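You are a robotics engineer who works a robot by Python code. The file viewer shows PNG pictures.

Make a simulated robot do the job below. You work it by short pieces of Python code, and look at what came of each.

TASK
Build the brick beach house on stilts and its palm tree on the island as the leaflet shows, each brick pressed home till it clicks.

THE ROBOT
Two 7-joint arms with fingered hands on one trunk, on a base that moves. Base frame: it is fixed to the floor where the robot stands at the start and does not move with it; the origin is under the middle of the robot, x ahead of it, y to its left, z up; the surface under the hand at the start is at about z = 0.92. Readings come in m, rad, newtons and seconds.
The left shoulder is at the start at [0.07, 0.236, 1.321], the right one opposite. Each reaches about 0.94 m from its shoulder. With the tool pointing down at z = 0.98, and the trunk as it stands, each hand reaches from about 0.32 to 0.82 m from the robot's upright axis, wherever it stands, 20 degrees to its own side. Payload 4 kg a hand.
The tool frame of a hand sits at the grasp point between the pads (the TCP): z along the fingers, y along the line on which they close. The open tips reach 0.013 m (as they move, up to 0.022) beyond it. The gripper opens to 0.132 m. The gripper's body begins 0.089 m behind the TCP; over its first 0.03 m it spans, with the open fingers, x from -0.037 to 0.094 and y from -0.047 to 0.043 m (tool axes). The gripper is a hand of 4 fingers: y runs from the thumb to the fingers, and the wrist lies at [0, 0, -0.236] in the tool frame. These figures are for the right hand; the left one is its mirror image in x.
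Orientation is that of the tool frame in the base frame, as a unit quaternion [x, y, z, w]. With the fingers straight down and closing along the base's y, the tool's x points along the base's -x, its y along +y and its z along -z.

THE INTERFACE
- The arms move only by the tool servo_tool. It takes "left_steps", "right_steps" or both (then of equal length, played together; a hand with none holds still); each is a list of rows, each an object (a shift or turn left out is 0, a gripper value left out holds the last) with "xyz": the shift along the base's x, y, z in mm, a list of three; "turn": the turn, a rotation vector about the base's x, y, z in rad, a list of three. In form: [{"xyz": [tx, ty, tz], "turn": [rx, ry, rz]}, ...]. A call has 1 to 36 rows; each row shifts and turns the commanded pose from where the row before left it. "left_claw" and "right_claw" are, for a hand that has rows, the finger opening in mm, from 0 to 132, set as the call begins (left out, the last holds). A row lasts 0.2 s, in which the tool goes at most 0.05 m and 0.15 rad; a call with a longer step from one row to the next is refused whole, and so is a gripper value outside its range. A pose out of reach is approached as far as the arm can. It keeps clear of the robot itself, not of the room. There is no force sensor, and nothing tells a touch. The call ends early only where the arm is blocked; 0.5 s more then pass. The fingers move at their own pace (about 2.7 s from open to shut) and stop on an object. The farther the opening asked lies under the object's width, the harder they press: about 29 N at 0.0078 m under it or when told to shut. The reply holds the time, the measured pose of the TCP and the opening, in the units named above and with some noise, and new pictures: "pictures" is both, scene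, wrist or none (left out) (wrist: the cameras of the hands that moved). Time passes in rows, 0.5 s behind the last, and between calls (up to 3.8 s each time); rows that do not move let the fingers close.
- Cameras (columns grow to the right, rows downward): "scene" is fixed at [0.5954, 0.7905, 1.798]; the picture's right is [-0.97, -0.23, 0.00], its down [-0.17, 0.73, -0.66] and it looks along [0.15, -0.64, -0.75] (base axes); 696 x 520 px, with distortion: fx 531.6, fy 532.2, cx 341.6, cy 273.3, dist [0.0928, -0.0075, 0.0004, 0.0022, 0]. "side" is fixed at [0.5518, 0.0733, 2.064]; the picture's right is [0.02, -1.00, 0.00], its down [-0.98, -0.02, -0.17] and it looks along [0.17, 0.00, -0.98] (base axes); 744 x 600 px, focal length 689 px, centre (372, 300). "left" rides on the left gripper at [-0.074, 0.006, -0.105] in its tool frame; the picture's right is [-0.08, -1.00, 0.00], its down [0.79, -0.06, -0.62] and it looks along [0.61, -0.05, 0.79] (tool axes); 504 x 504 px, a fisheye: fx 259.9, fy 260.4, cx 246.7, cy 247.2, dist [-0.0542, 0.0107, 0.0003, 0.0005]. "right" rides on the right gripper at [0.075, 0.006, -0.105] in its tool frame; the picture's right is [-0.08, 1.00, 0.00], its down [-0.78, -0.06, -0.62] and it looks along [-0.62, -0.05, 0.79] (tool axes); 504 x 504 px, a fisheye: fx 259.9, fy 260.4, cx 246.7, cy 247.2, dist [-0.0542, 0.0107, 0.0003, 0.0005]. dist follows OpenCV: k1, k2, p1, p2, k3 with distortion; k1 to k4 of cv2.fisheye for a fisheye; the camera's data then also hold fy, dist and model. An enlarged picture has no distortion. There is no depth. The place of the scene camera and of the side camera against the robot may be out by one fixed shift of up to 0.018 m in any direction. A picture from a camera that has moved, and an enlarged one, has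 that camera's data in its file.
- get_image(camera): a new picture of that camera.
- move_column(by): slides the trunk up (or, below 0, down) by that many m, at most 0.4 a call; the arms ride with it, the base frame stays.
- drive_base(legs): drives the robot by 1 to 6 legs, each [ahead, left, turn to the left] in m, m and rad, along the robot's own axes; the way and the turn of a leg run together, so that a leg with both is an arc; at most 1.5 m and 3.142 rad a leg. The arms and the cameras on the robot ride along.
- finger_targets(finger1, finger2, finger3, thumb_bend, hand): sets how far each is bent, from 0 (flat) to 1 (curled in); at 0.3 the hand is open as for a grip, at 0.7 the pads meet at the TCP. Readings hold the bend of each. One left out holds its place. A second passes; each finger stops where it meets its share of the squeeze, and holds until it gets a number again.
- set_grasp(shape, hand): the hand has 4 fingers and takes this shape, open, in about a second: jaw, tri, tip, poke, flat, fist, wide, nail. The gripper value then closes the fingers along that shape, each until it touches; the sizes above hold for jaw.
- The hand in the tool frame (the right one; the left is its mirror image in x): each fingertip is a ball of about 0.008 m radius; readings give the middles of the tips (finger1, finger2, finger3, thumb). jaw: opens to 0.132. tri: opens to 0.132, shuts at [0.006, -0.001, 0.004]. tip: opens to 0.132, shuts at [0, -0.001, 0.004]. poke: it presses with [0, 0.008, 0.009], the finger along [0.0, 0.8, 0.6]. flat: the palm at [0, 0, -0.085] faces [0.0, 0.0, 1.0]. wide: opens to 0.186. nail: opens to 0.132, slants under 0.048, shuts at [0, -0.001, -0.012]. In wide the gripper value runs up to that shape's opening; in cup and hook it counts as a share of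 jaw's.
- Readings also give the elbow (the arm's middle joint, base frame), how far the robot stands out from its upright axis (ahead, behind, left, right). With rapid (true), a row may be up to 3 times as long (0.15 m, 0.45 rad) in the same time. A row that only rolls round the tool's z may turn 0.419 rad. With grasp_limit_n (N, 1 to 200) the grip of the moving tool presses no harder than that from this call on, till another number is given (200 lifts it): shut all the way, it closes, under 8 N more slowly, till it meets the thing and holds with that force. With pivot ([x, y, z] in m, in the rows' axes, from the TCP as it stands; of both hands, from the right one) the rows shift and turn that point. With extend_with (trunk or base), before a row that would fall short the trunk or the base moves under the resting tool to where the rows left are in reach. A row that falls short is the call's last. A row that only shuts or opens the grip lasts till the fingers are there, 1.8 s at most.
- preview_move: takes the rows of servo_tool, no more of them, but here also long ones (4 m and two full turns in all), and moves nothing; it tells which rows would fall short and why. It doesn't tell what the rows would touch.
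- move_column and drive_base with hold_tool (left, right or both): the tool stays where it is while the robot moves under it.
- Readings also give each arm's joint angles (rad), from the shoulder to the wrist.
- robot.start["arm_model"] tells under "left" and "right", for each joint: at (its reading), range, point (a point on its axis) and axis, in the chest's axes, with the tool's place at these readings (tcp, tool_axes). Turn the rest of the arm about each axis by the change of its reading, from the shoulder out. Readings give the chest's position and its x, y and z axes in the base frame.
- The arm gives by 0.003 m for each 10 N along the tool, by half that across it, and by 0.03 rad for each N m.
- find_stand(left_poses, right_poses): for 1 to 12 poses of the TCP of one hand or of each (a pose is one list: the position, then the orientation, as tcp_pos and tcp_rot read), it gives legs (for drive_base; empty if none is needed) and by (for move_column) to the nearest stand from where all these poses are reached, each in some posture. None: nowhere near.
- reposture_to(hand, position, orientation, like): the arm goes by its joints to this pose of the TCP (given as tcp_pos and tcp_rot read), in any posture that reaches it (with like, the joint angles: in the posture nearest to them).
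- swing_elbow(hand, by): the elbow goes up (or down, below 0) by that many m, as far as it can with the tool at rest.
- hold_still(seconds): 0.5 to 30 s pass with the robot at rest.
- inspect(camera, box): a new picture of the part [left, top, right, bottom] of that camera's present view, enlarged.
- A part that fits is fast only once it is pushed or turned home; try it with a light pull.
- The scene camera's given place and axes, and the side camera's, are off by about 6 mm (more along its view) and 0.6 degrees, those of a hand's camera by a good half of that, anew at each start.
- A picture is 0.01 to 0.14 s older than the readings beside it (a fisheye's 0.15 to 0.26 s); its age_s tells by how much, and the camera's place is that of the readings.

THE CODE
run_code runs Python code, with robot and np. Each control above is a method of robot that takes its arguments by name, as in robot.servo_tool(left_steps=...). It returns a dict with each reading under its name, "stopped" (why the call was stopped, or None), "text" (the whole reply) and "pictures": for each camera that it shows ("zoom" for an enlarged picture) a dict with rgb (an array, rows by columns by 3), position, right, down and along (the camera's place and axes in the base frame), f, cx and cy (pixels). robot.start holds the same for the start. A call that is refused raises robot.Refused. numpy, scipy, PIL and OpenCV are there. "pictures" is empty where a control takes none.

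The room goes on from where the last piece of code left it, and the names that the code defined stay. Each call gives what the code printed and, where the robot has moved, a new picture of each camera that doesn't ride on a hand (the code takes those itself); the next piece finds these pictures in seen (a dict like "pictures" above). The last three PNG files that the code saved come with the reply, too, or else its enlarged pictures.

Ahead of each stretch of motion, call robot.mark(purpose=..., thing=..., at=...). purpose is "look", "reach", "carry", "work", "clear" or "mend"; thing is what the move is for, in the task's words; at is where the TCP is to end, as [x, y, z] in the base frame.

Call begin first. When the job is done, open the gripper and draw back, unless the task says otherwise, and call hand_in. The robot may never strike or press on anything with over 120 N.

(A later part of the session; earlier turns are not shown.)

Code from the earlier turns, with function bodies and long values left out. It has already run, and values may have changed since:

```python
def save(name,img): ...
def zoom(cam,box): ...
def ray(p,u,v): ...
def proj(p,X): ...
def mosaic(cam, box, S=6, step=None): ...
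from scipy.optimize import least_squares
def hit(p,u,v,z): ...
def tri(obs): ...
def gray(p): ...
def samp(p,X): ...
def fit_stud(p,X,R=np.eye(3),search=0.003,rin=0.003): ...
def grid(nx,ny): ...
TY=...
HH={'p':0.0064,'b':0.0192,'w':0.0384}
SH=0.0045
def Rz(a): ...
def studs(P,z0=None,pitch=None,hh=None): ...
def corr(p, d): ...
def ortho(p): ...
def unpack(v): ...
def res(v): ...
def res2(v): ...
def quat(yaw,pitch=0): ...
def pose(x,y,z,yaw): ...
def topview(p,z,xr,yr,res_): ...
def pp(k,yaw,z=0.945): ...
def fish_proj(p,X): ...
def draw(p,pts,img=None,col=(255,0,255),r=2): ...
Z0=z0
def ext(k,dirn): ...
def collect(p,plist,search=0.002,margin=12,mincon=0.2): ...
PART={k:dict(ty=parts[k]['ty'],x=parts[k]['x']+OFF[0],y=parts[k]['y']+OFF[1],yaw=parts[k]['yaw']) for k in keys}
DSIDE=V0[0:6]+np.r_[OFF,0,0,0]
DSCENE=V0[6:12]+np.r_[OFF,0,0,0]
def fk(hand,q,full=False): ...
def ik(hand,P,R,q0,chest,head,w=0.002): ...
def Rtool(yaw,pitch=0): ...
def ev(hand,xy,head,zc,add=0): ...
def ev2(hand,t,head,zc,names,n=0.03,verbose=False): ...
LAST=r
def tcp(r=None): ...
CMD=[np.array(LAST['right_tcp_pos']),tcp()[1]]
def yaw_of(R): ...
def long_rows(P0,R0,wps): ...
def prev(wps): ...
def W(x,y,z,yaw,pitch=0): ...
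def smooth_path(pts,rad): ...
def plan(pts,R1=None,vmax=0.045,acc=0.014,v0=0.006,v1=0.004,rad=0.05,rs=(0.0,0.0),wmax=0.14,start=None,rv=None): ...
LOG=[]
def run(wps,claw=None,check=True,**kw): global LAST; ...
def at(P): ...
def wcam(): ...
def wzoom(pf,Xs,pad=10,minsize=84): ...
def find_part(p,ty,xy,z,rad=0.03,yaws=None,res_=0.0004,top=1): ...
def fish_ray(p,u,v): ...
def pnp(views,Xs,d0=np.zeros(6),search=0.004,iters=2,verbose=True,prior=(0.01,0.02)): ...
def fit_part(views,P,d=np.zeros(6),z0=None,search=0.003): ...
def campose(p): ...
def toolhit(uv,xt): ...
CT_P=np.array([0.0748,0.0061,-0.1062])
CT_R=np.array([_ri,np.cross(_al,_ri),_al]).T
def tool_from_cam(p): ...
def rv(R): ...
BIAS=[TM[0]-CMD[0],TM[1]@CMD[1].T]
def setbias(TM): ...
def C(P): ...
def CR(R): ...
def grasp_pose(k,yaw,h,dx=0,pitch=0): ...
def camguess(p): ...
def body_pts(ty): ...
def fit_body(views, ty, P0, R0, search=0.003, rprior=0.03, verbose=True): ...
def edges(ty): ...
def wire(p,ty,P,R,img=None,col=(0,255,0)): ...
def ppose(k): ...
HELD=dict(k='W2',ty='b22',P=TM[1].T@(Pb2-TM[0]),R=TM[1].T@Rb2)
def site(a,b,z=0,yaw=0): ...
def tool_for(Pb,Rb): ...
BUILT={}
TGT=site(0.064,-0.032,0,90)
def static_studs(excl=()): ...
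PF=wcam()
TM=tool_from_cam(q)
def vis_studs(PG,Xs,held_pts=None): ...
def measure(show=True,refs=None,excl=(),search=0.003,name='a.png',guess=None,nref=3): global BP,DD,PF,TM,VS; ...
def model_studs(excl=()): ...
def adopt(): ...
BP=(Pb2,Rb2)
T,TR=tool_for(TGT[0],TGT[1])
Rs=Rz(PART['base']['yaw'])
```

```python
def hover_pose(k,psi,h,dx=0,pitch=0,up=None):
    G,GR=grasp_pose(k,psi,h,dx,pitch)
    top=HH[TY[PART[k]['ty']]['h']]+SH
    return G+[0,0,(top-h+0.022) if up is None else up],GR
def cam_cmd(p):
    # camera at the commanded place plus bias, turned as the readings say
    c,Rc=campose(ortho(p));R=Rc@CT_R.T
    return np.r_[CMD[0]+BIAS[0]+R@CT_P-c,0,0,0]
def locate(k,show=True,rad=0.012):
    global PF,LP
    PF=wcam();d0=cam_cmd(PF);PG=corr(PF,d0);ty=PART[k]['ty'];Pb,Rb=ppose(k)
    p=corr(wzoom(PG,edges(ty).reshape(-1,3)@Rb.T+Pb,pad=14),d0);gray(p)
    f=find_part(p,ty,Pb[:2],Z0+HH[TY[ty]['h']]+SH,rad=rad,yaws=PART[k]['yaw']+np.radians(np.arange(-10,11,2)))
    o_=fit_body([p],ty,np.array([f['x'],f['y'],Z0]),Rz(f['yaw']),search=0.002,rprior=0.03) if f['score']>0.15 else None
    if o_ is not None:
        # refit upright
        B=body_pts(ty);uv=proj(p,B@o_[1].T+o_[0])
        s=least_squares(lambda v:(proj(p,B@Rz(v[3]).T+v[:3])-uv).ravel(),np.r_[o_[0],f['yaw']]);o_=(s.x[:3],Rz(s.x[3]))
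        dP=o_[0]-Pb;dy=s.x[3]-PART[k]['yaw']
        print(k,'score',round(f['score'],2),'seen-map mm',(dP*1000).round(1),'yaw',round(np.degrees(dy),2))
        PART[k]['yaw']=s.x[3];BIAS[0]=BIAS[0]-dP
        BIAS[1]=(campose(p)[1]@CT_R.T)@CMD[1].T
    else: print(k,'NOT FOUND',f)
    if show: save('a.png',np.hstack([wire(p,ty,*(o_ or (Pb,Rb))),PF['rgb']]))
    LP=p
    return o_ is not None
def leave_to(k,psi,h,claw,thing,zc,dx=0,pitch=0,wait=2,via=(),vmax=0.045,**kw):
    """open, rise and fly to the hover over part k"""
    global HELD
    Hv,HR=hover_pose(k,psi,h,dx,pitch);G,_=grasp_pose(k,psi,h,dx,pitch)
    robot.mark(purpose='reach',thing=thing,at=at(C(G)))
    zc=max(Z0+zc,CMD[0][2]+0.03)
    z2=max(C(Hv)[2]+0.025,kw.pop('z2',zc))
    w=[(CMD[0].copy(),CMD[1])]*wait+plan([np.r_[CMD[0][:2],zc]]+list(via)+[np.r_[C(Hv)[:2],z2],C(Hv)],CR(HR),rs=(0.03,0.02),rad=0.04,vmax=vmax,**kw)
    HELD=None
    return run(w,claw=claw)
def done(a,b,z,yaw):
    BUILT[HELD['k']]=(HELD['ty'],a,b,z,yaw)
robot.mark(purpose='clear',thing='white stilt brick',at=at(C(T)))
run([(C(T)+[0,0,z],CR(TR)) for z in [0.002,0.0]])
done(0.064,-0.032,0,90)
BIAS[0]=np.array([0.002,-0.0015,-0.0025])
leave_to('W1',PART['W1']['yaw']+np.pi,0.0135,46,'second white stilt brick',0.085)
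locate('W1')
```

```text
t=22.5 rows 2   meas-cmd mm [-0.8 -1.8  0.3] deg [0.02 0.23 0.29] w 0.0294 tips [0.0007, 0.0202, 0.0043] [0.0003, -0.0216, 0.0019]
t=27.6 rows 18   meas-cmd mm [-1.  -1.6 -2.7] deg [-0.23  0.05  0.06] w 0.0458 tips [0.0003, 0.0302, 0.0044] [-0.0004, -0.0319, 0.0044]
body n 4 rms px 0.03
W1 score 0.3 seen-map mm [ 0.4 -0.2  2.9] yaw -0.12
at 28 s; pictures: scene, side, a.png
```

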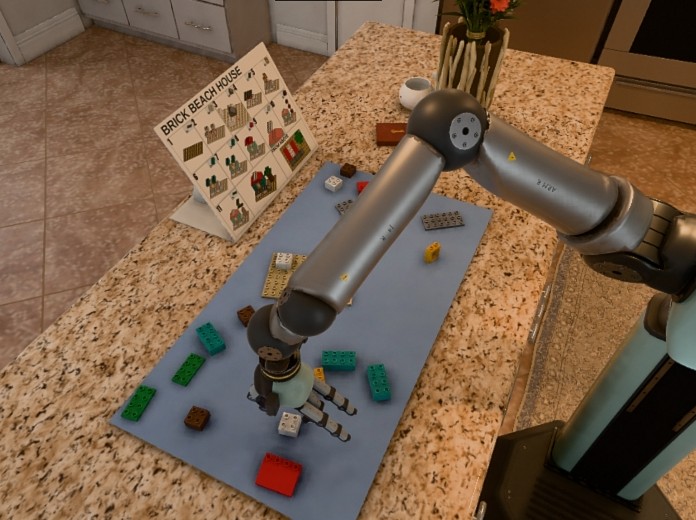

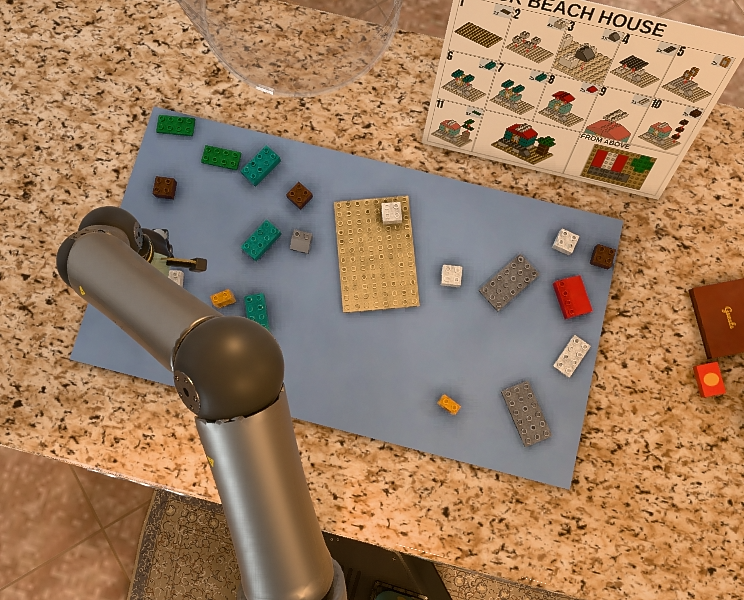

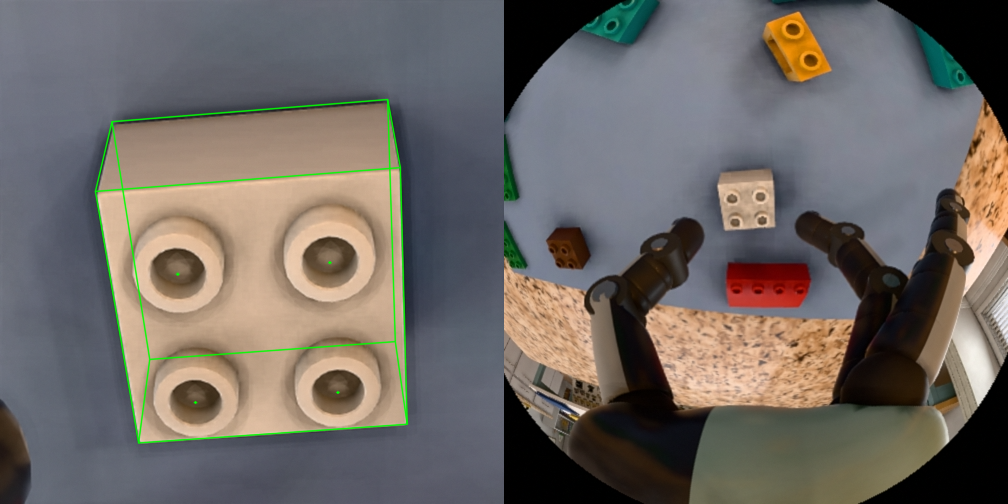

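```python
def fixed_zoom(cam,Xs,pad=8):
    base=corr(ortho(dict(robot.start['pictures'][cam])),DSIDE if cam=='side' else DSCENE)
    uv=proj(base,np.asarray(Xs).reshape(-1,3));lo,hi=uv.min(0)-pad,uv.max(0)+pad
    Hc,Wc=base['rgb'].shape[:2];c=(lo+hi)/2;s=np.maximum(hi-lo,[Wc/6,Hc/6])
    x0,y0=np.clip(c-s/2,0,[Wc-s[0],Hc-s[1]])
    p=ortho(zoom(cam,[x0,y0,x0+s[0],y0+s[1]]));gray(p)
    return corr(p,DSIDE if cam=='side' else DSCENE)
def update_base(cams=('side','scene')):
    B=PART['base'];views=[fixed_zoom(c,studs(B)) for c in cams]
    S0=model_studs();c0=np.array([B['x'],B['y'],0]);L=(S0-c0)@Rz(B['yaw'])
    obs=[(p,l,uv) for p in views for l,X in zip(L,S0) for _,uv in collect(p,[[X]],search=0.004)]
    if len(obs)<6: print('base not seen');return
    s=least_squares(lambda v:np.concatenate([proj(p,Rz(v[2])@l+[v[0],v[1],0])-uv for p,l,uv in obs]),[B['x'],B['y'],B['yaw']],loss='soft_l1',f_scale=.5)
    print('base n',len(obs),'moved mm',((s.x[:2]-c0[:2])*1000).round(2),'deg',round(np.degrees(s.x[2]-B['yaw']),2),'rms',np.sqrt(np.mean(s.fun**2)).round(2))
    B.update(x=s.x[0],y=s.x[1],yaw=s.x[2])
def inhand(k,guess,show=True):
    global PF,HELD
    ty=PART[k]['ty'];PF=wcam();d0=cam_cmd(PF);PG=corr(PF,d0)
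    p=corr(wzoom(PG,edges(ty).reshape(-1,3)@guess[1].T+guess[0],pad=10),d0);gray(p)
    o_=fit_body([p],ty,*guess,search=0.004,rprior=0.03 if len(TY[ty]['st'])>2 and ty!='s34' else 0.01)
    if show: save('g.png',np.hstack([wire(p,ty,*(o_ or guess)),PF['rgb']]))
    Tm=tool_from_cam(p)
    HELD=dict(k=k,ty=ty,P=Tm[1].T@(o_[0]-Tm[0]),R=Tm[1].T@o_[1])
    print('in tool',(HELD['P']*1000).round(1),'moved',((o_[0]-guess[0])*1000).round(1),rv(o_[1]@guess[1].T).round(1))
def descend(k,dpsi,h,dx=0,pitch=0):
    G,GR=grasp_pose(k,PART[k]['yaw']+dpsi,h,dx,pitch)
    run(plan([C(G)+[0,0,0.015],C(G)],CR(GR),rs=(0,0.01),rad=0.01,vmax=0.015))
    return locate(k)
def close(k,dpsi,h,claw,dx=0,pitch=0,n=4,**kw):
    G,GR=grasp_pose(k,PART[k]['yaw']+dpsi,h,dx,pitch)
    Pn=C(G) if np.linalg.norm(C(G)-CMD[0])>0.0008 else CMD[0]
    run([(Pn,CMD[1])]*n,claw=claw,**kw)
    inhand(k,ppose(k))
def carry(tgt,psi,thing,zc,up=0.0115,via=(),z2=None,**kw):
    global TGT,SITE
    a,b,z=tgt
    # choose the part's yaw on the grid that gives the wanted tool yaw
    best=min([0,90,180,270],key=lambda y:abs((np.degrees(yaw_of(site(a,b,z,y)[1]@HELD['R'].T))-psi+180)%360-180))
    SITE=(a,b,z,best);TGT=site(*SITE)
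    T,TR=tool_for(TGT[0]+[0,0,up],TGT[1]);print('site',SITE,'tool yaw',round(np.degrees(yaw_of(TR)),1))
    robot.mark(purpose='carry',thing=thing,at=at(C(T)-[0,0,up]))
    z2=max(C(T)[2]+0.03,Z0+(z2 or zc))
    return run(plan([np.r_[CMD[0][:2],Z0+zc]]+list(via)+[np.r_[C(T)[:2],z2],C(T)],CR(TR),rs=(0.03,0.025),rad=0.04,**kw))
update_base(('side',))
if descend('W1',np.pi,0.0135):
    close('W1',np.pi,0.0135,20)
    BIAS[0]=np.array([0.002,-0.0015,-0.002])
    carry((0.064,0.032,0),96,'second white stilt brick',0.085)
    measure(search=0.004)
```

```text
base n 96 moved mm [-1.56 -0.07] deg -0.12 rms 0.07
t=28.6 rows 3   meas-cmd mm [-1.  -0.8  0.4] deg [-0.28  0.38 -0.03] w 0.0458 tips [0.0003, 0.0302, 0.0044] [-0.0004, -0.0319, 0.0044]
body n 4 rms px 0.03
W1 score 0.3 seen-map mm [ 0.5 -1.3 -2.2] yaw 0.09
t=29.9 rows 4   meas-cmd mm [-0.4 -0.2  0.7] deg [-0.28  0.38 -0.03] w 0.0281 tips [-0.0004, 0.0202, 0.0047] [-0.0002, -0.0216, 0.0025]
body n 4 rms px 0.04
in tool [-0.3 -1.1 17.2] moved [0.1 0.3 1.3] [ 0.2 -0.8 -0.2]
site (0.064, 0.032, 0, 270) tool yaw 96.3
t=32.9 rows 13   meas-cmd mm [ 0.  -0.8 -1.6] deg [-0.31  0.21 -0.09] w 0.0281 tips [-0.0004, 0.0202, 0.0047] [-0.0002, -0.0216, 0.0025]
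pnp n 70 d [-0.22 -0.7   0.31 -0.99 -1.13  1.24] rms 0.31
body n 4 rms px 0.02
part-target mm [-3.05  0.22 11.19] deg [-0.14 -0.74 -0.13] | in tool [-0.3 -0.8 16.7] | tool-cmd [-0.8 -1.5 -2.9]
at 33 s; pictures: scene, side, g.png, a.png
```

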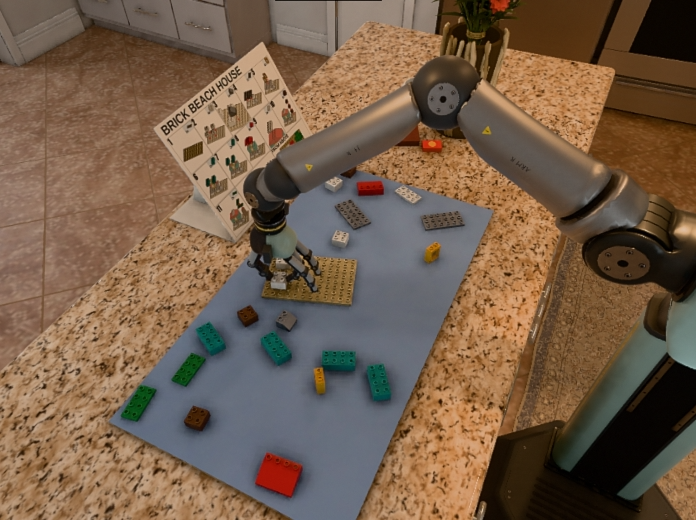

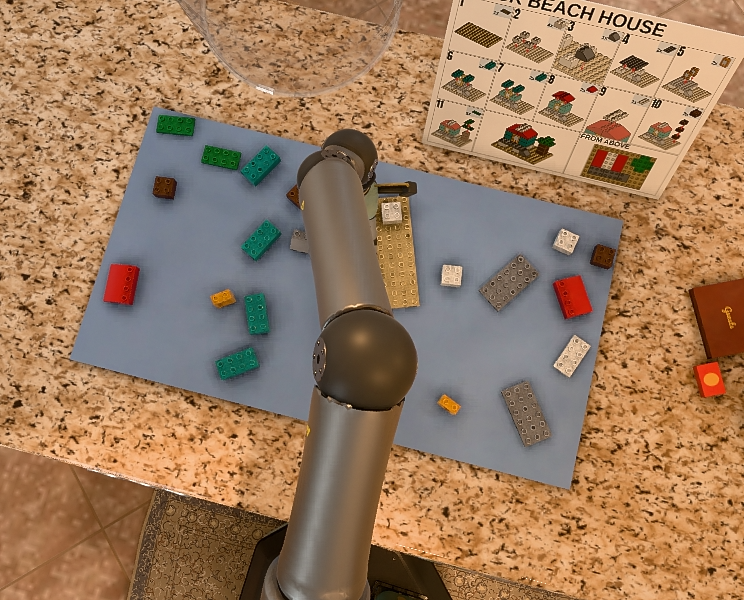

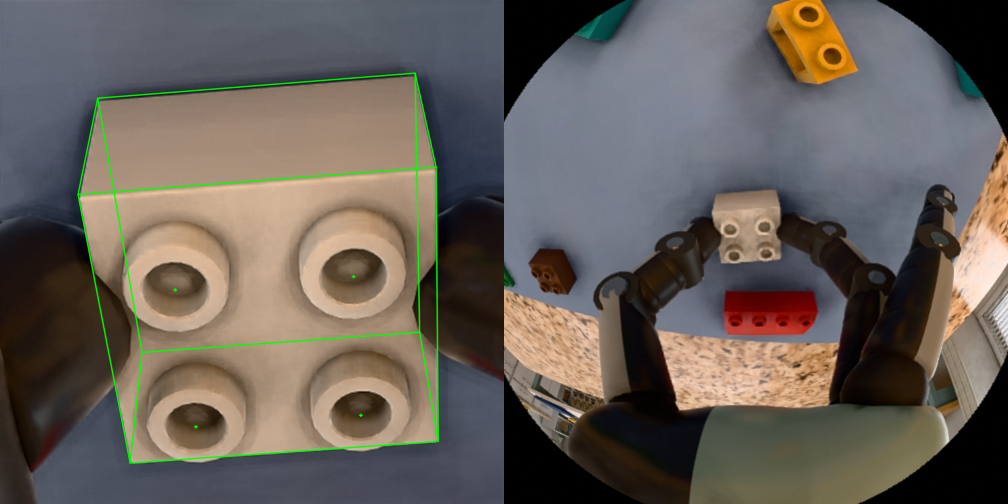

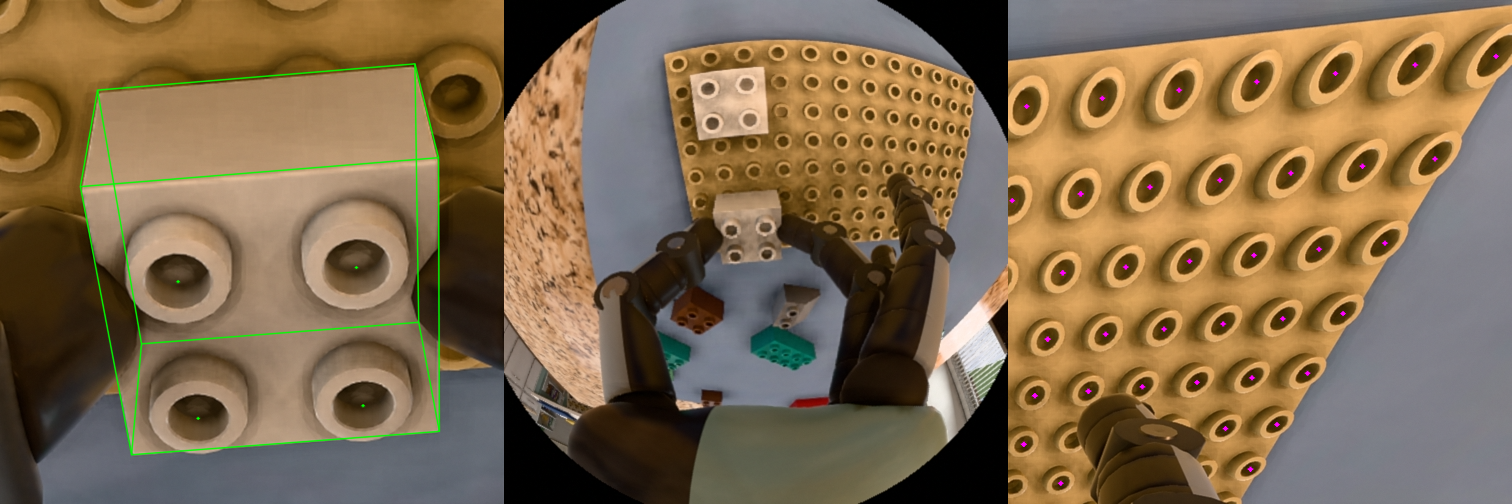

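```python
MB=np.array([0.00033,0,-0.00025])  # reading bias along the camera's view, tool axes
def adopt():
    setbias(TM);HELD['P'],HELD['R']=TM[1].T@(BP[0]-TM[0])+MB,TM[1].T@BP[1]
def err():
    Rs=Rz(PART['base']['yaw']);return Rs.T@(BP[0]+TM[1]@MB-TGT[0])*1000,Rs.T@rv(BP[1]@TGT[1].T)
def lower(z=0.0055,**kw):
    adopt();T,TR=tool_for(TGT[0]+[0,0,z],TGT[1]);dz=max(CMD[0][2]-C(T)[2],0)
    run([(C(T)+[0,0,dz*.45],CR(TR)),(C(T),CR(TR))])
    return measure(**kw)
def press(depth=0.010,lean=(0,0),**kw):
    global TP
    adopt();T,TR=tool_for(TGT[0],TGT[1]);TP=(C(T),CR(TR))
    robot.mark(purpose='work',thing=NAME,at=at(C(T)))
    z0=CMD[0][2]-TP[0][2];zs=list(np.linspace(z0,-depth,int(np.ceil((z0+depth)/0.003))+1)[1:])
    L=Rz(PART['base']['yaw'])@np.r_[lean,0]
    run([(TP[0]+[0,0,z]+L*np.clip(-z/0.004,0,1),TP[1]) for z in zs])
    return measure(**kw)
NAME='second white stilt brick'
lower();e,a=err();print(e,a)
if np.hypot(e[0],e[1])<0.9:
    press();print(err())
```

```text
t=33.8 rows 2   meas-cmd mm [-0.  -1.2 -1. ] deg [0.01 0.05 0.26] w 0.0281 tips [-0.0004, 0.0202, 0.0047] [-0.0002, -0.0216, 0.0025]
pnp n 65 d [ 0.01  0.75 -1.68 -3.19  0.11  1.6 ] rms 0.35
body n 4 rms px 0.06
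part-target mm [0.71 0.36 4.88] deg [ 0.27 -0.07  0.31] | in tool [-0.3 -0.8 16.8] | tool-cmd [-0.1 -1.5 -3.2]
[0.7182 0.0337 5.127 ] [ 0.2724 -0.0715  0.3132]
t=35.2 rows 6   meas-cmd mm [ 0.5 -1.5  8.6] deg [ 0.3  -0.32  0.09] w 0.0288 tips [-0.0008, 0.0201, 0.0034] [0.0004, -0.0211, 0.0019]
pnp n 71 d [ 0.64 -0.26 -1.94 -2.4   0.63  0.73] rms 0.56
body n 4 rms px 0.04
part-target mm [ 0.04  0.27 -0.22] deg [ 0.16 -0.15 -0.1 ] | in tool [-0.2 -0.4 15.6] | tool-cmd [ 0.2 -1.5  5.7]
(array([ 0.0498, -0.0568,  0.0343]), array([ 0.1624, -0.1494, -0.0971]))
at 35 s; pictures: scene, side, a.png
```

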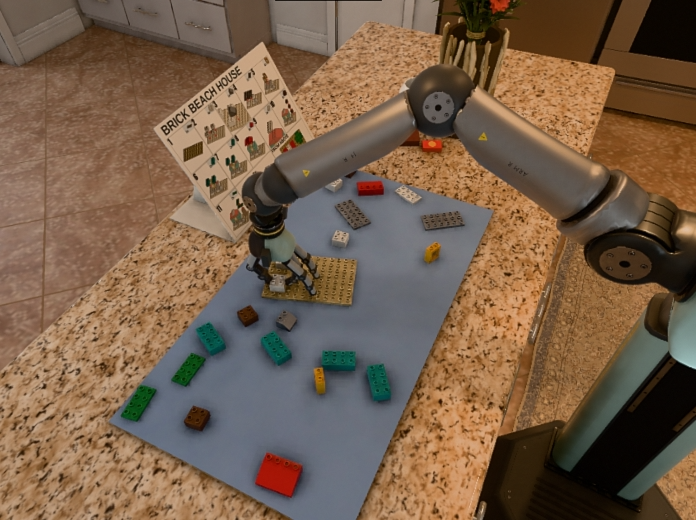

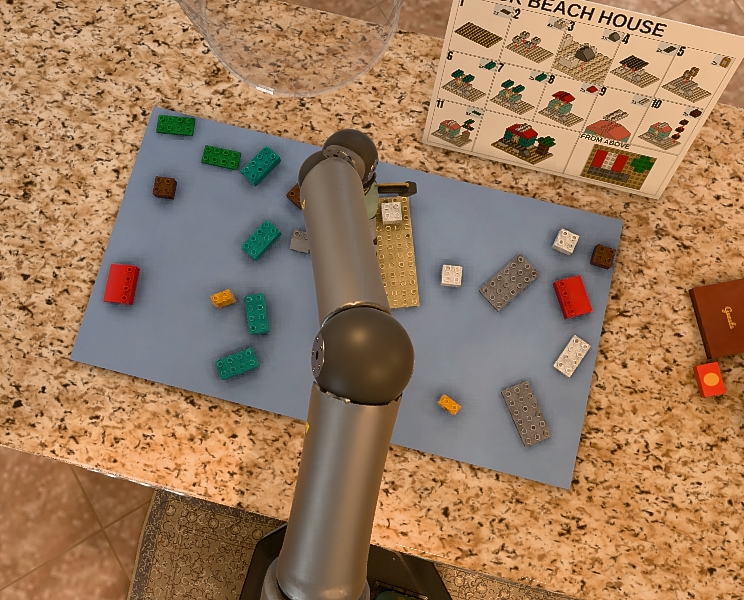

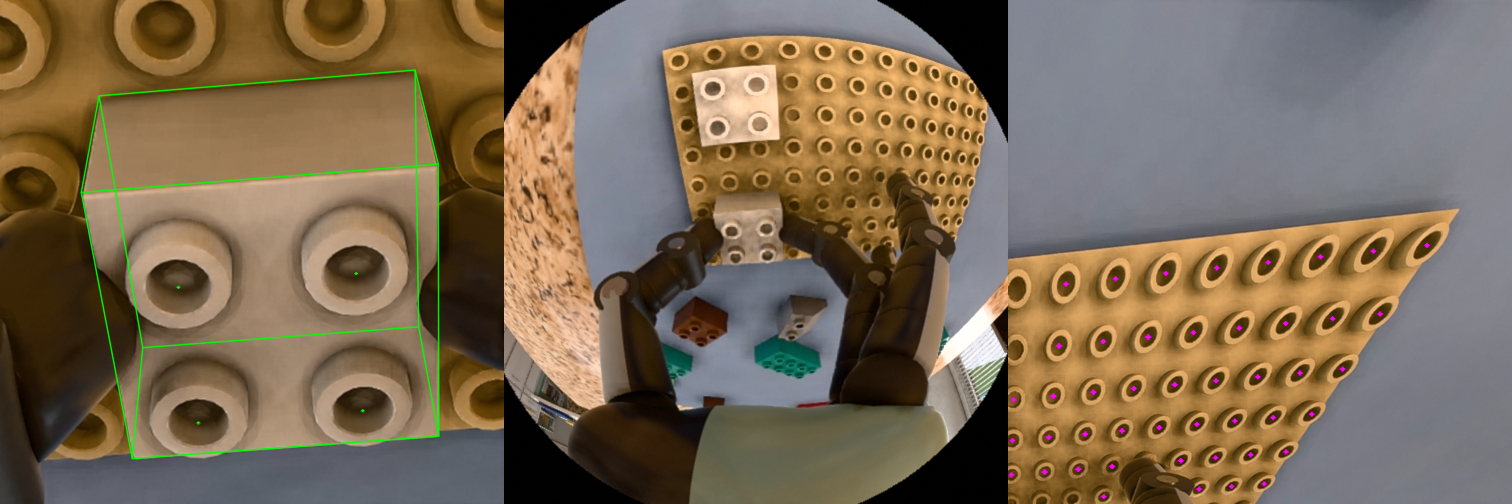

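```python
def ease():
    robot.mark(purpose='clear',thing=NAME,at=at(TP[0]))
    run([(TP[0]+[0,0,z],TP[1]) for z in [(CMD[0][2]-TP[0][2]-0.0015)/2,-0.0015]])
ease();done(*SITE)
BIAS[0]=np.array([0.001,-0.0015,-0.003])
NAME='third white stilt brick'
leave_to('W4',PART['W4']['yaw']+np.pi/2,0.015,45,NAME,0.085)
locate('W4');update_base()
```

```text
t=36.0 rows 2   meas-cmd mm [-0.  -0.5  0.7] deg [ 0.12 -0.01 -0.07] w 0.0288 tips [-0.0008, 0.0201, 0.0034] [0.0004, -0.0211, 0.0019]
t=41.8 rows 22   meas-cmd mm [ 0.7 -1.1 -1. ] deg [0.08 0.02 0.18] w 0.0456 tips [0.0, 0.03, 0.0053] [-0.0003, -0.0328, 0.0044]
body n 4 rms px 0.02
W4 score 0.3 seen-map mm [ 0.2  0.7 -0.4] yaw 0.18
base n 190 moved mm [-0.02  0.06] deg 0.01 rms 0.92
at 42 s; pictures: scene, side, a.png
```

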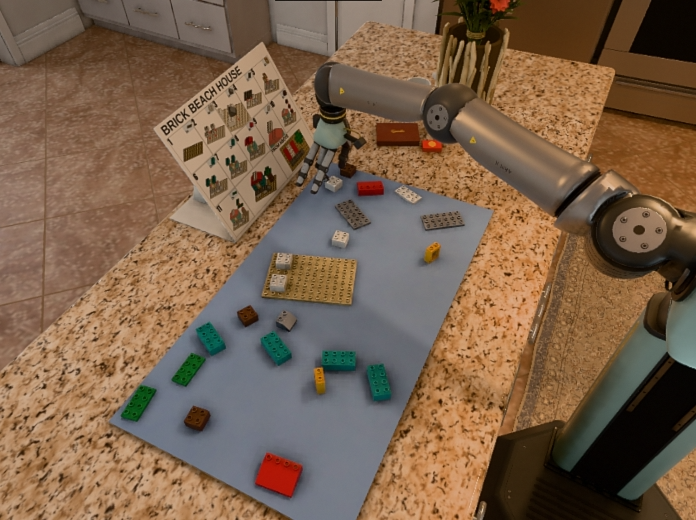

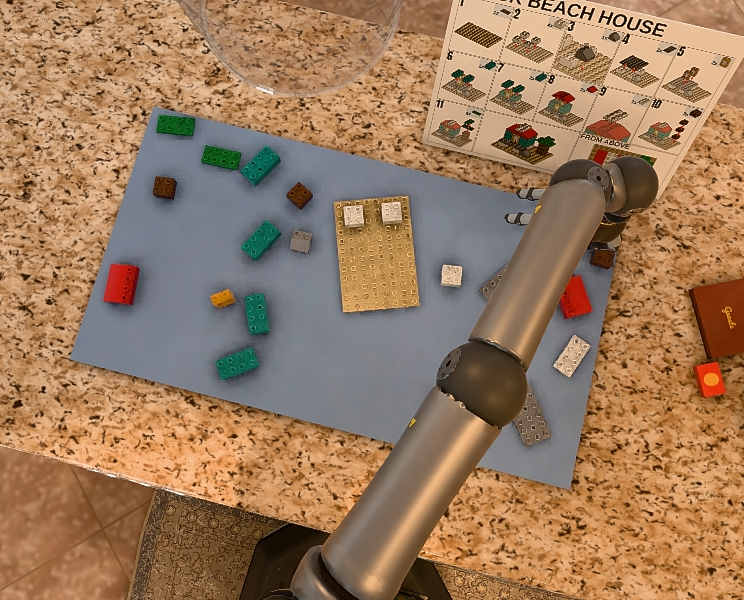

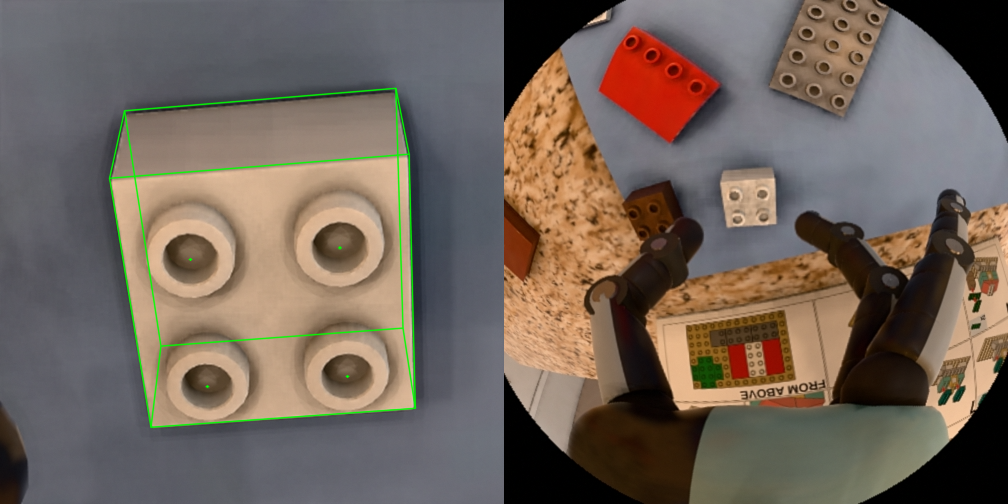

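```python
def grab_carry(k,dpsi,h,claw,tgt,psi,zc,up=0.0115,dx=0,pitch=0,wait=3,via=(),z2=None,bias=(0.001,-0.0015,-0.003),lift=0.0013,**kw):
    global TGT,SITE,HELD
    G,GR=grasp_pose(k,PART[k]['yaw']+dpsi,h,dx,pitch)
    Pn=C(G) if np.linalg.norm(C(G)-CMD[0])>0.0008 else CMD[0].copy()
    Rn=BIAS[1]@CMD[1];Pb,Rb=ppose(k)
    HELD=dict(k=k,ty=PART[k]['ty'],P=Rn.T@(Pb+[0,0,lift]-(Pn+BIAS[0])),R=Rn.T@Rb)
    old=BIAS[0].copy();BIAS[0]=np.array(bias)
    a,b,z=tgt
    best=min([0,90,180,270],key=lambda y:abs((np.degrees(yaw_of(site(a,b,z,y)[1]@HELD['R'].T))-psi+180)%360-180))
    SITE=(a,b,z,best);TGT=site(*SITE)
    T,TR=tool_for(TGT[0]+[0,0,up],TGT[1]);print('site',SITE,'tool yaw',round(np.degrees(yaw_of(TR)),1))
    z2=max(C(T)[2]+0.03,Z0+(z2 or zc))
    w=[(Pn,CMD[1])]*wait+plan([np.r_[Pn[:2],Z0+zc]]+list(via)+[np.r_[C(T)[:2],z2],C(T)],CR(TR),rs=(0.03,0.025),rad=0.04,start=(Pn,CMD[1]),**kw)
    robot.mark(purpose='carry',thing=NAME,at=at(C(T)-[0,0,up]))
    try: return run(w,claw=claw)
    except RuntimeError:
        BIAS[0]=old;raise
if descend('W4',np.pi/2,0.015):
    grab_carry('W4',np.pi/2,0.015,20,(0,-0.032,0),6,0.085)
    measure(search=0.004)
    lower();e,a=err();print(e,a)
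    if np.hypot(e[0],e[1])<0.9:
        press();print(err())
```

```text
t=42.7 rows 3   meas-cmd mm [ 1.2 -1.   0.1] deg [ 0.32  0.   -0.03] w 0.0456 tips [0.0, 0.03, 0.0053] [-0.0003, -0.0328, 0.0044]
body n 4 rms px 0.04
W4 score 0.29 seen-map mm [ 1.   0.1 -3. ] yaw -0.07
site (0, -0.032, 0, 270) tool yaw 6.1
t=46.1 rows 15   meas-cmd mm [-1.2 -0.3  1. ] deg [0.13 0.2  0.19] w 0.0286 tips [-0.0008, 0.0199, 0.0049] [0.0005, -0.0223, 0.003]
pnp n 52 d [ 2.04 -0.57 -0.26 -2.58  3.19  0.44] rms 0.36
body n 4 rms px 0.02
part-target mm [-0.66  0.14 17.33] deg [-1.34  0.54 -0.14] | in tool [ 0.7 -0.8 15.5] | tool-cmd [ 1.2 -1.5 -0.4]
t=46.9 rows 2   meas-cmd mm [-0.5 -1.8  1.3] deg [ 0.25  0.21 -0.07] w 0.0286 tips [-0.0008, 0.0199, 0.0049] [0.0005, -0.0223, 0.003]
pnp n 50 d [ 1.66 -1.85 -0.85 -0.67  1.4   0.63] rms 0.35
body n 4 rms px 0.03
part-target mm [ 1.17 -0.26  4.93] deg [ 0.15 -0.13 -0.1 ] | in tool [ 0.8 -0.8 15.5] | tool-cmd [ 2.1 -1.7 -0.7]
[ 0.8399 -0.2685  5.1776] [ 0.1481 -0.1281 -0.0974]
t=48.3 rows 6   meas-cmd mm [ 0.9 -2.5 13.4] deg [ 0.46 -0.7  -0.29] w 0.0301 tips [-0.0009, 0.0215, 0.0045] [0.0001, -0.0205, 0.0023]
pnp n 48 d [ 1.5  -0.43 -0.78 -4.34  2.22  0.28] rms 0.39
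body n 4 rms px 0.04
part-target mm [1.16 0.33 3.91] deg [-0.02  0.21 -0.1 ] | in tool [ 0.8 -0.1 13.5] | tool-cmd [ 2.8 -2.  11.5]
(array([0.8274, 0.3215, 4.1567]), array([-0.0194,  0.208 , -0.1018]))
at 48 s; pictures: scene, side, a.png
```

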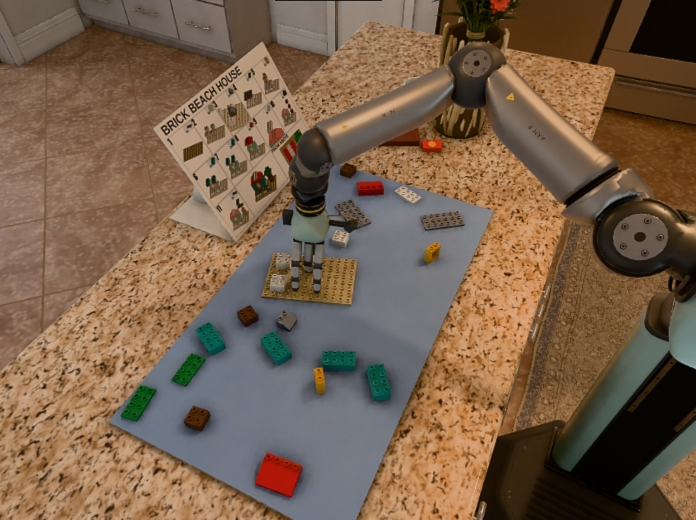

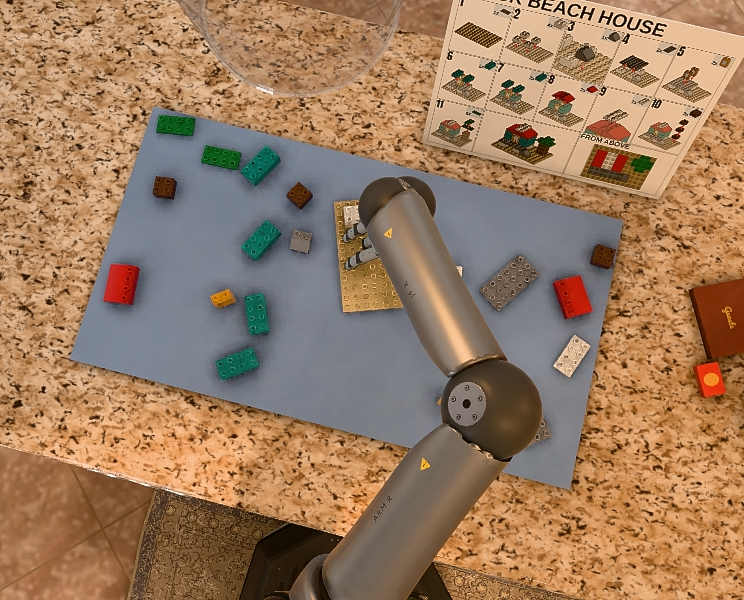

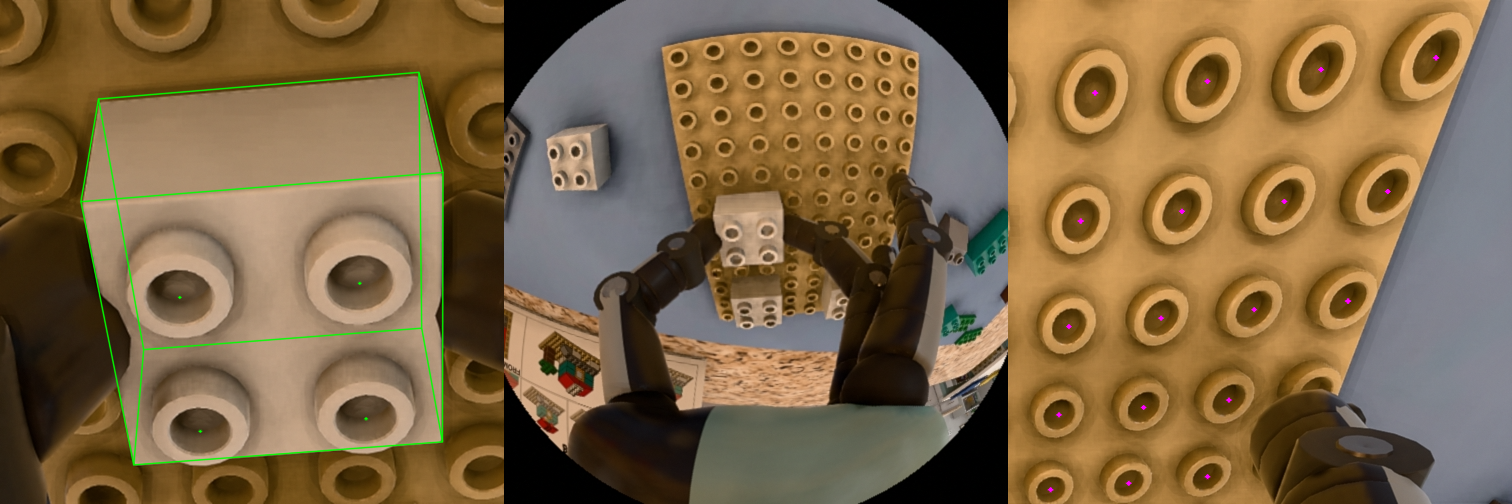

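```python
g=robot.get_image(camera='right');print({k:w for k,w in g.items() if k!='pictures'},g['pictures']['right']['age_s'],g['pictures']['right']['position'],PF['position'],PF['age_s'])
measure(show=False);print(err())
for c,R_,r in LOG[-12:]: print(r['clock'],r['chest position'],r['trunk travel left (down, up)'],r['right_joint angles'])
```

```text
{'stopped': None, 'text': 'taken', 'taken': ''} 0.198 [0.7494 0.0353 1.0589] [0.7494 0.0353 1.0589] 0.198
pnp n 48 d [ 1.5  -0.42 -0.78 -4.36  2.23  0.26] rms 0.38
body n 4 rms px 0.04
part-target mm [1.16 0.32 3.92] deg [-0.02  0.21 -0.1 ] | in tool [ 0.8 -0.1 13.5] | tool-cmd [ 2.8 -2.  11.5]
(array([0.823 , 0.3196, 4.1616]), array([-0.021 ,  0.21  , -0.1021]))
27.6 [0.0509, 0.1396, 1.2404] [-0.72, 0.22] [-0.492, 2.306, -0.241, 1.536, -0.721, 0.663, 0.124]
28.6 [0.0508, 0.1395, 1.2404] [-0.72, 0.22] [-0.546, 2.274, -0.22, 1.532, -0.695, 0.618, 0.134]
29.9 [0.0509, 0.1396, 1.2404] [-0.72, 0.22] [-0.55, 2.271, -0.22, 1.531, -0.693, 0.616, 0.133]
32.9 [0.0503, 0.138, 1.2404] [-0.72, 0.22] [-0.024, 2.145, -1.11, 1.321, -0.541, 0.803, -0.517]
33.8 [0.0504, 0.1381, 1.2404] [-0.72, 0.22] [-0.045, 2.122, -1.1, 1.288, -0.536, 0.827, -0.529]
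35.2 [0.0486, 0.1378, 1.2412] [-0.72, 0.22] [-0.051, 2.103, -1.096, 1.278, -0.536, 0.813, -0.522]
36.0 [0.0485, 0.1386, 1.2404] [-0.72, 0.22] [-0.049, 2.112, -1.098, 1.285, -0.538, 0.819, -0.522]
41.8 [0.0504, 0.1367, 1.2402] [-0.72, 0.22] [0.935, 1.993, -2.236, 0.539, -0.838, 1.164, 0.674]
42.7 [0.0504, 0.1367, 1.2402] [-0.72, 0.22] [1.03, 1.984, -2.299, 0.557, -0.799, 1.108, 0.705]
46.1 [0.0503, 0.1372, 1.2401] [-0.72, 0.22] [0.717, 2.178, -1.346, 1.466, -1.093, 0.499, 0.663]
46.9 [0.0504, 0.1373, 1.2401] [-0.72, 0.22] [0.754, 2.171, -1.393, 1.463, -1.051, 0.496, 0.665]
48.3 [0.046, 0.1392, 1.2401] [-0.72, 0.22] [0.764, 2.166, -1.41, 1.457, -1.033, 0.487, 0.668]
at 48 s; pictures: 266_zoom.png, 267_zoom.png, 268_zoom.png
```

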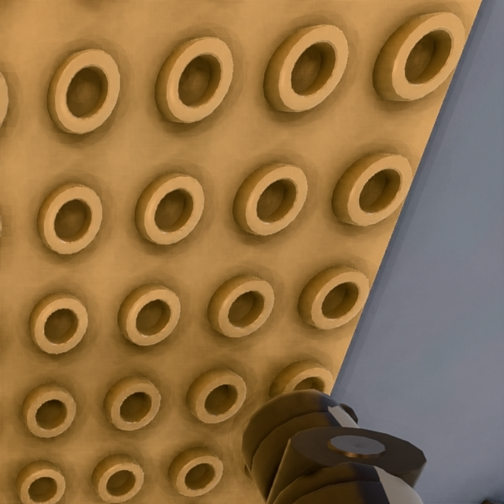

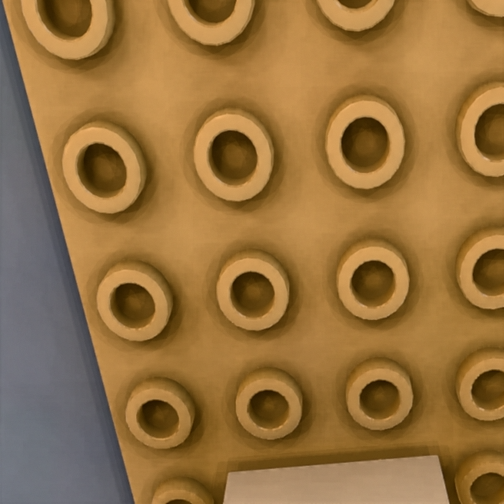

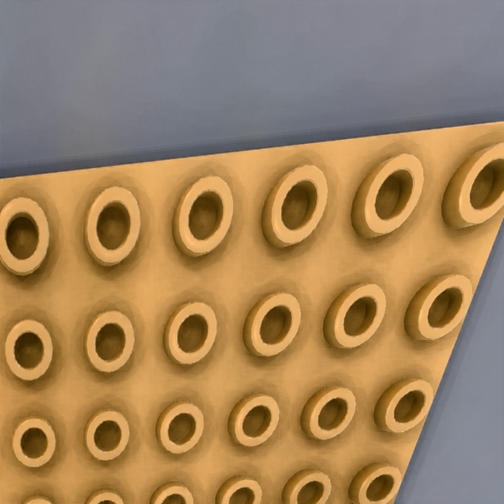

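```python
_run0=run
def run(wps,claw=None,settle=1,**kw):
    return _run0(list(wps)+[wps[-1]]*settle,claw=claw,**kw)
HELD['P'],HELD['R']=TM[1].T@(BP[0]-TM[0])+MB,TM[1].T@BP[1]
BIAS[0]=np.array([0.0025,-0.0018,-0.0018])
T,TR=tool_for(TGT[0]+[0,0,0.005],TGT[1]);print((C(T)-CMD[0])*1000)
robot.mark(purpose='mend',thing=NAME,at=at(C(T)))
run([(np.r_[CMD[0][:2],(CMD[0][2]+C(T)[2])/2+.003],CMD[1]),(C(T),CR(TR))])
measure();print(err())
```

```text
[-0.5071 -0.5918 14.123 ]
t=49.2 rows 3   meas-cmd mm [-1.7 -0.5  0.8] deg [0.09 0.3  0.1 ] w 0.0298 tips [-0.0009, 0.0215, 0.0045] [0.0001, -0.0205, 0.0023]
pnp n 45 d [ 2.49 -0.6  -1.09 -2.84 -0.59  0.81] rms 0.34
body n 4 rms px 0.02
part-target mm [0.21 0.05 2.73] deg [-0.38 -1.46 -0.04] | in tool [ 0.5 -0.3 14.5] | tool-cmd [ 2.1 -1.6 -2.8]
(array([-0.1199,  0.0421,  2.9749]), array([-0.3771, -1.4594, -0.0386]))
at 49 s; pictures: scene, side, a.png
```

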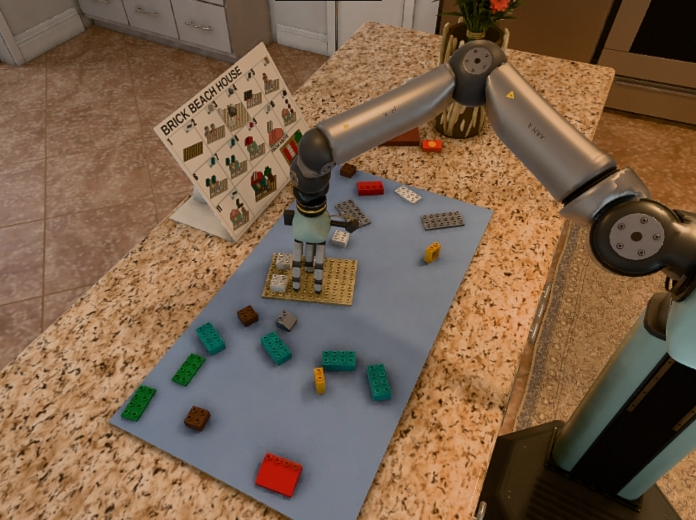

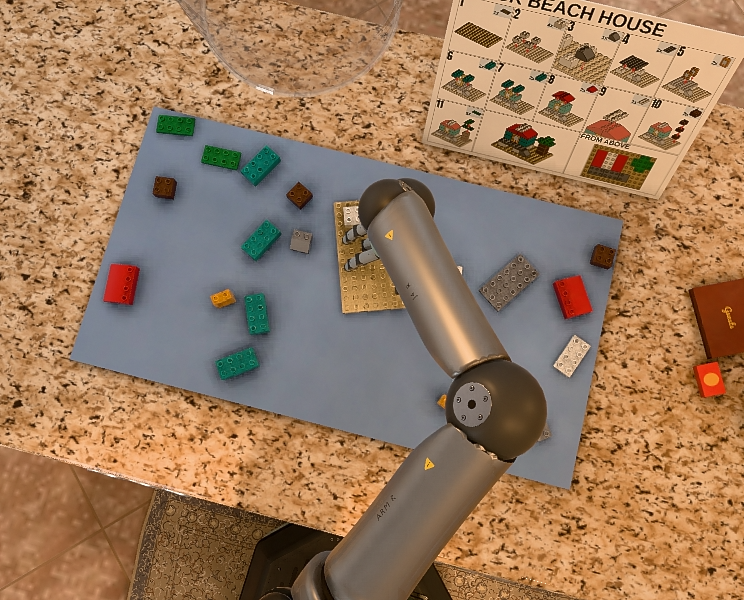

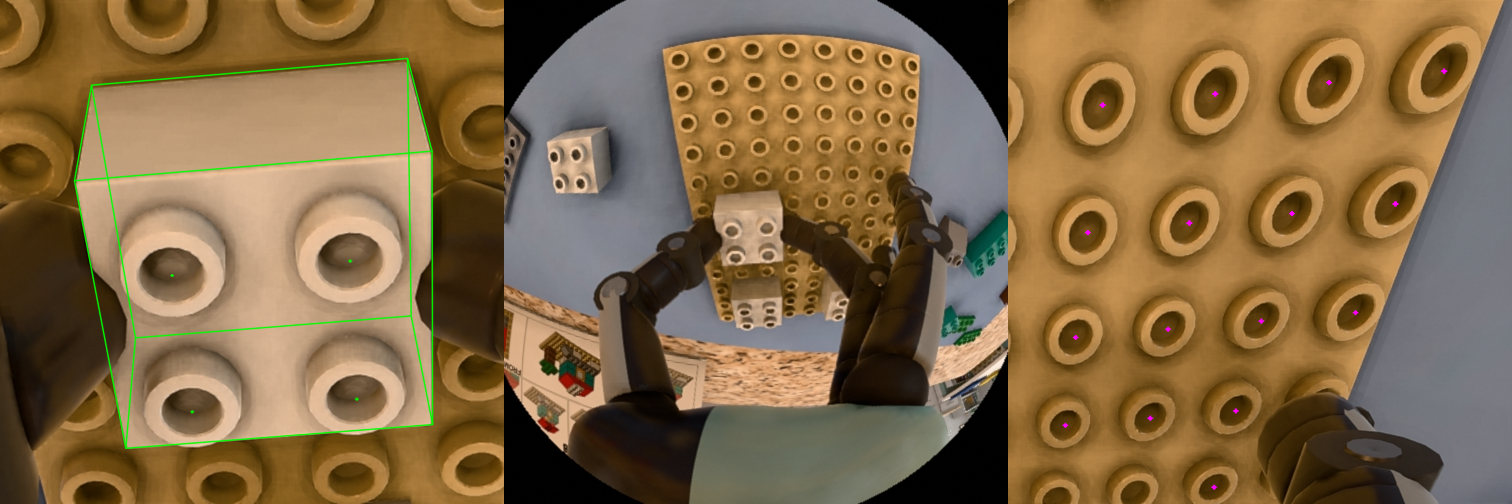

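```python
P0=CMD[0].copy();R0=CMD[1]
robot.mark(purpose='mend',thing=NAME,at=at(P0+[0,0,0.004]))
run([(P0,R0),(P0+[0,0,0.002],R0),(P0+[0,0,0.0045],R0)],claw=38,settle=0)
run([(CMD[0].copy(),R0)]*2,claw=20)
setbias(TM);BIAS[0]=np.array([0.0021,-0.0016,-0.0028])
measure(guess=(TGT[0]+[0,0,0.003],TGT[1]));print(err())
e,a=err()
if np.hypot(e[0],e[1])<0.5:
    press(0.011);print(err())
```

```text
t=50.9 rows 3   meas-cmd mm [ 0.1 -1.7 -0.4] deg [ 0.09  0.3  -0.01] w 0.037 tips [0.0001, 0.0266, 0.0041] [-0.0008, -0.0264, 0.0024]
t=52.8 rows 3   meas-cmd mm [ 0.1 -1.6 -0.6] deg [ 0.09  0.3  -0.01] w 0.0283 tips [-0.0001, 0.021, 0.0035] [-0.0003, -0.0212, 0.0017]
pnp n 47 d [ 2.8  -1.58 -1.15  3.47  1.65  3.39] rms 0.46
body n 4 rms px 0.03
part-target mm [ 0.33 -0.01  2.64] deg [-0.38 -1.63 -0.01] | in tool [ 1.7 -0.2 18.3] | tool-cmd [ 3.3 -1.9 -3.7]
(array([-0.0009, -0.0162,  2.882 ]), array([-0.3807, -1.6337, -0.0058]))
t=54.2 rows 6   meas-cmd mm [-0.2 -0.9  9.3] deg [ 0.3  -0.53 -0.23] w 0.0286 tips [-0.0001, 0.021, 0.0035] [-0.0003, -0.0212, 0.0017]
pnp n 44 d [ 3.9  -1.24 -1.93 -2.07  1.2   4.69] rms 0.32
body n 4 rms px 0.03
part-target mm [ 0.31 -0.01 -0.17] deg [-0.02 -0.3   0.02] | in tool [ 1.8  0.2 17. ] | tool-cmd [ 3.2 -2.2  6.2]
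(array([-0.0217, -0.0208,  0.08  ]), array([-0.0241, -0.3005,  0.0242]))
at 54 s; pictures: scene, side, a.png
```

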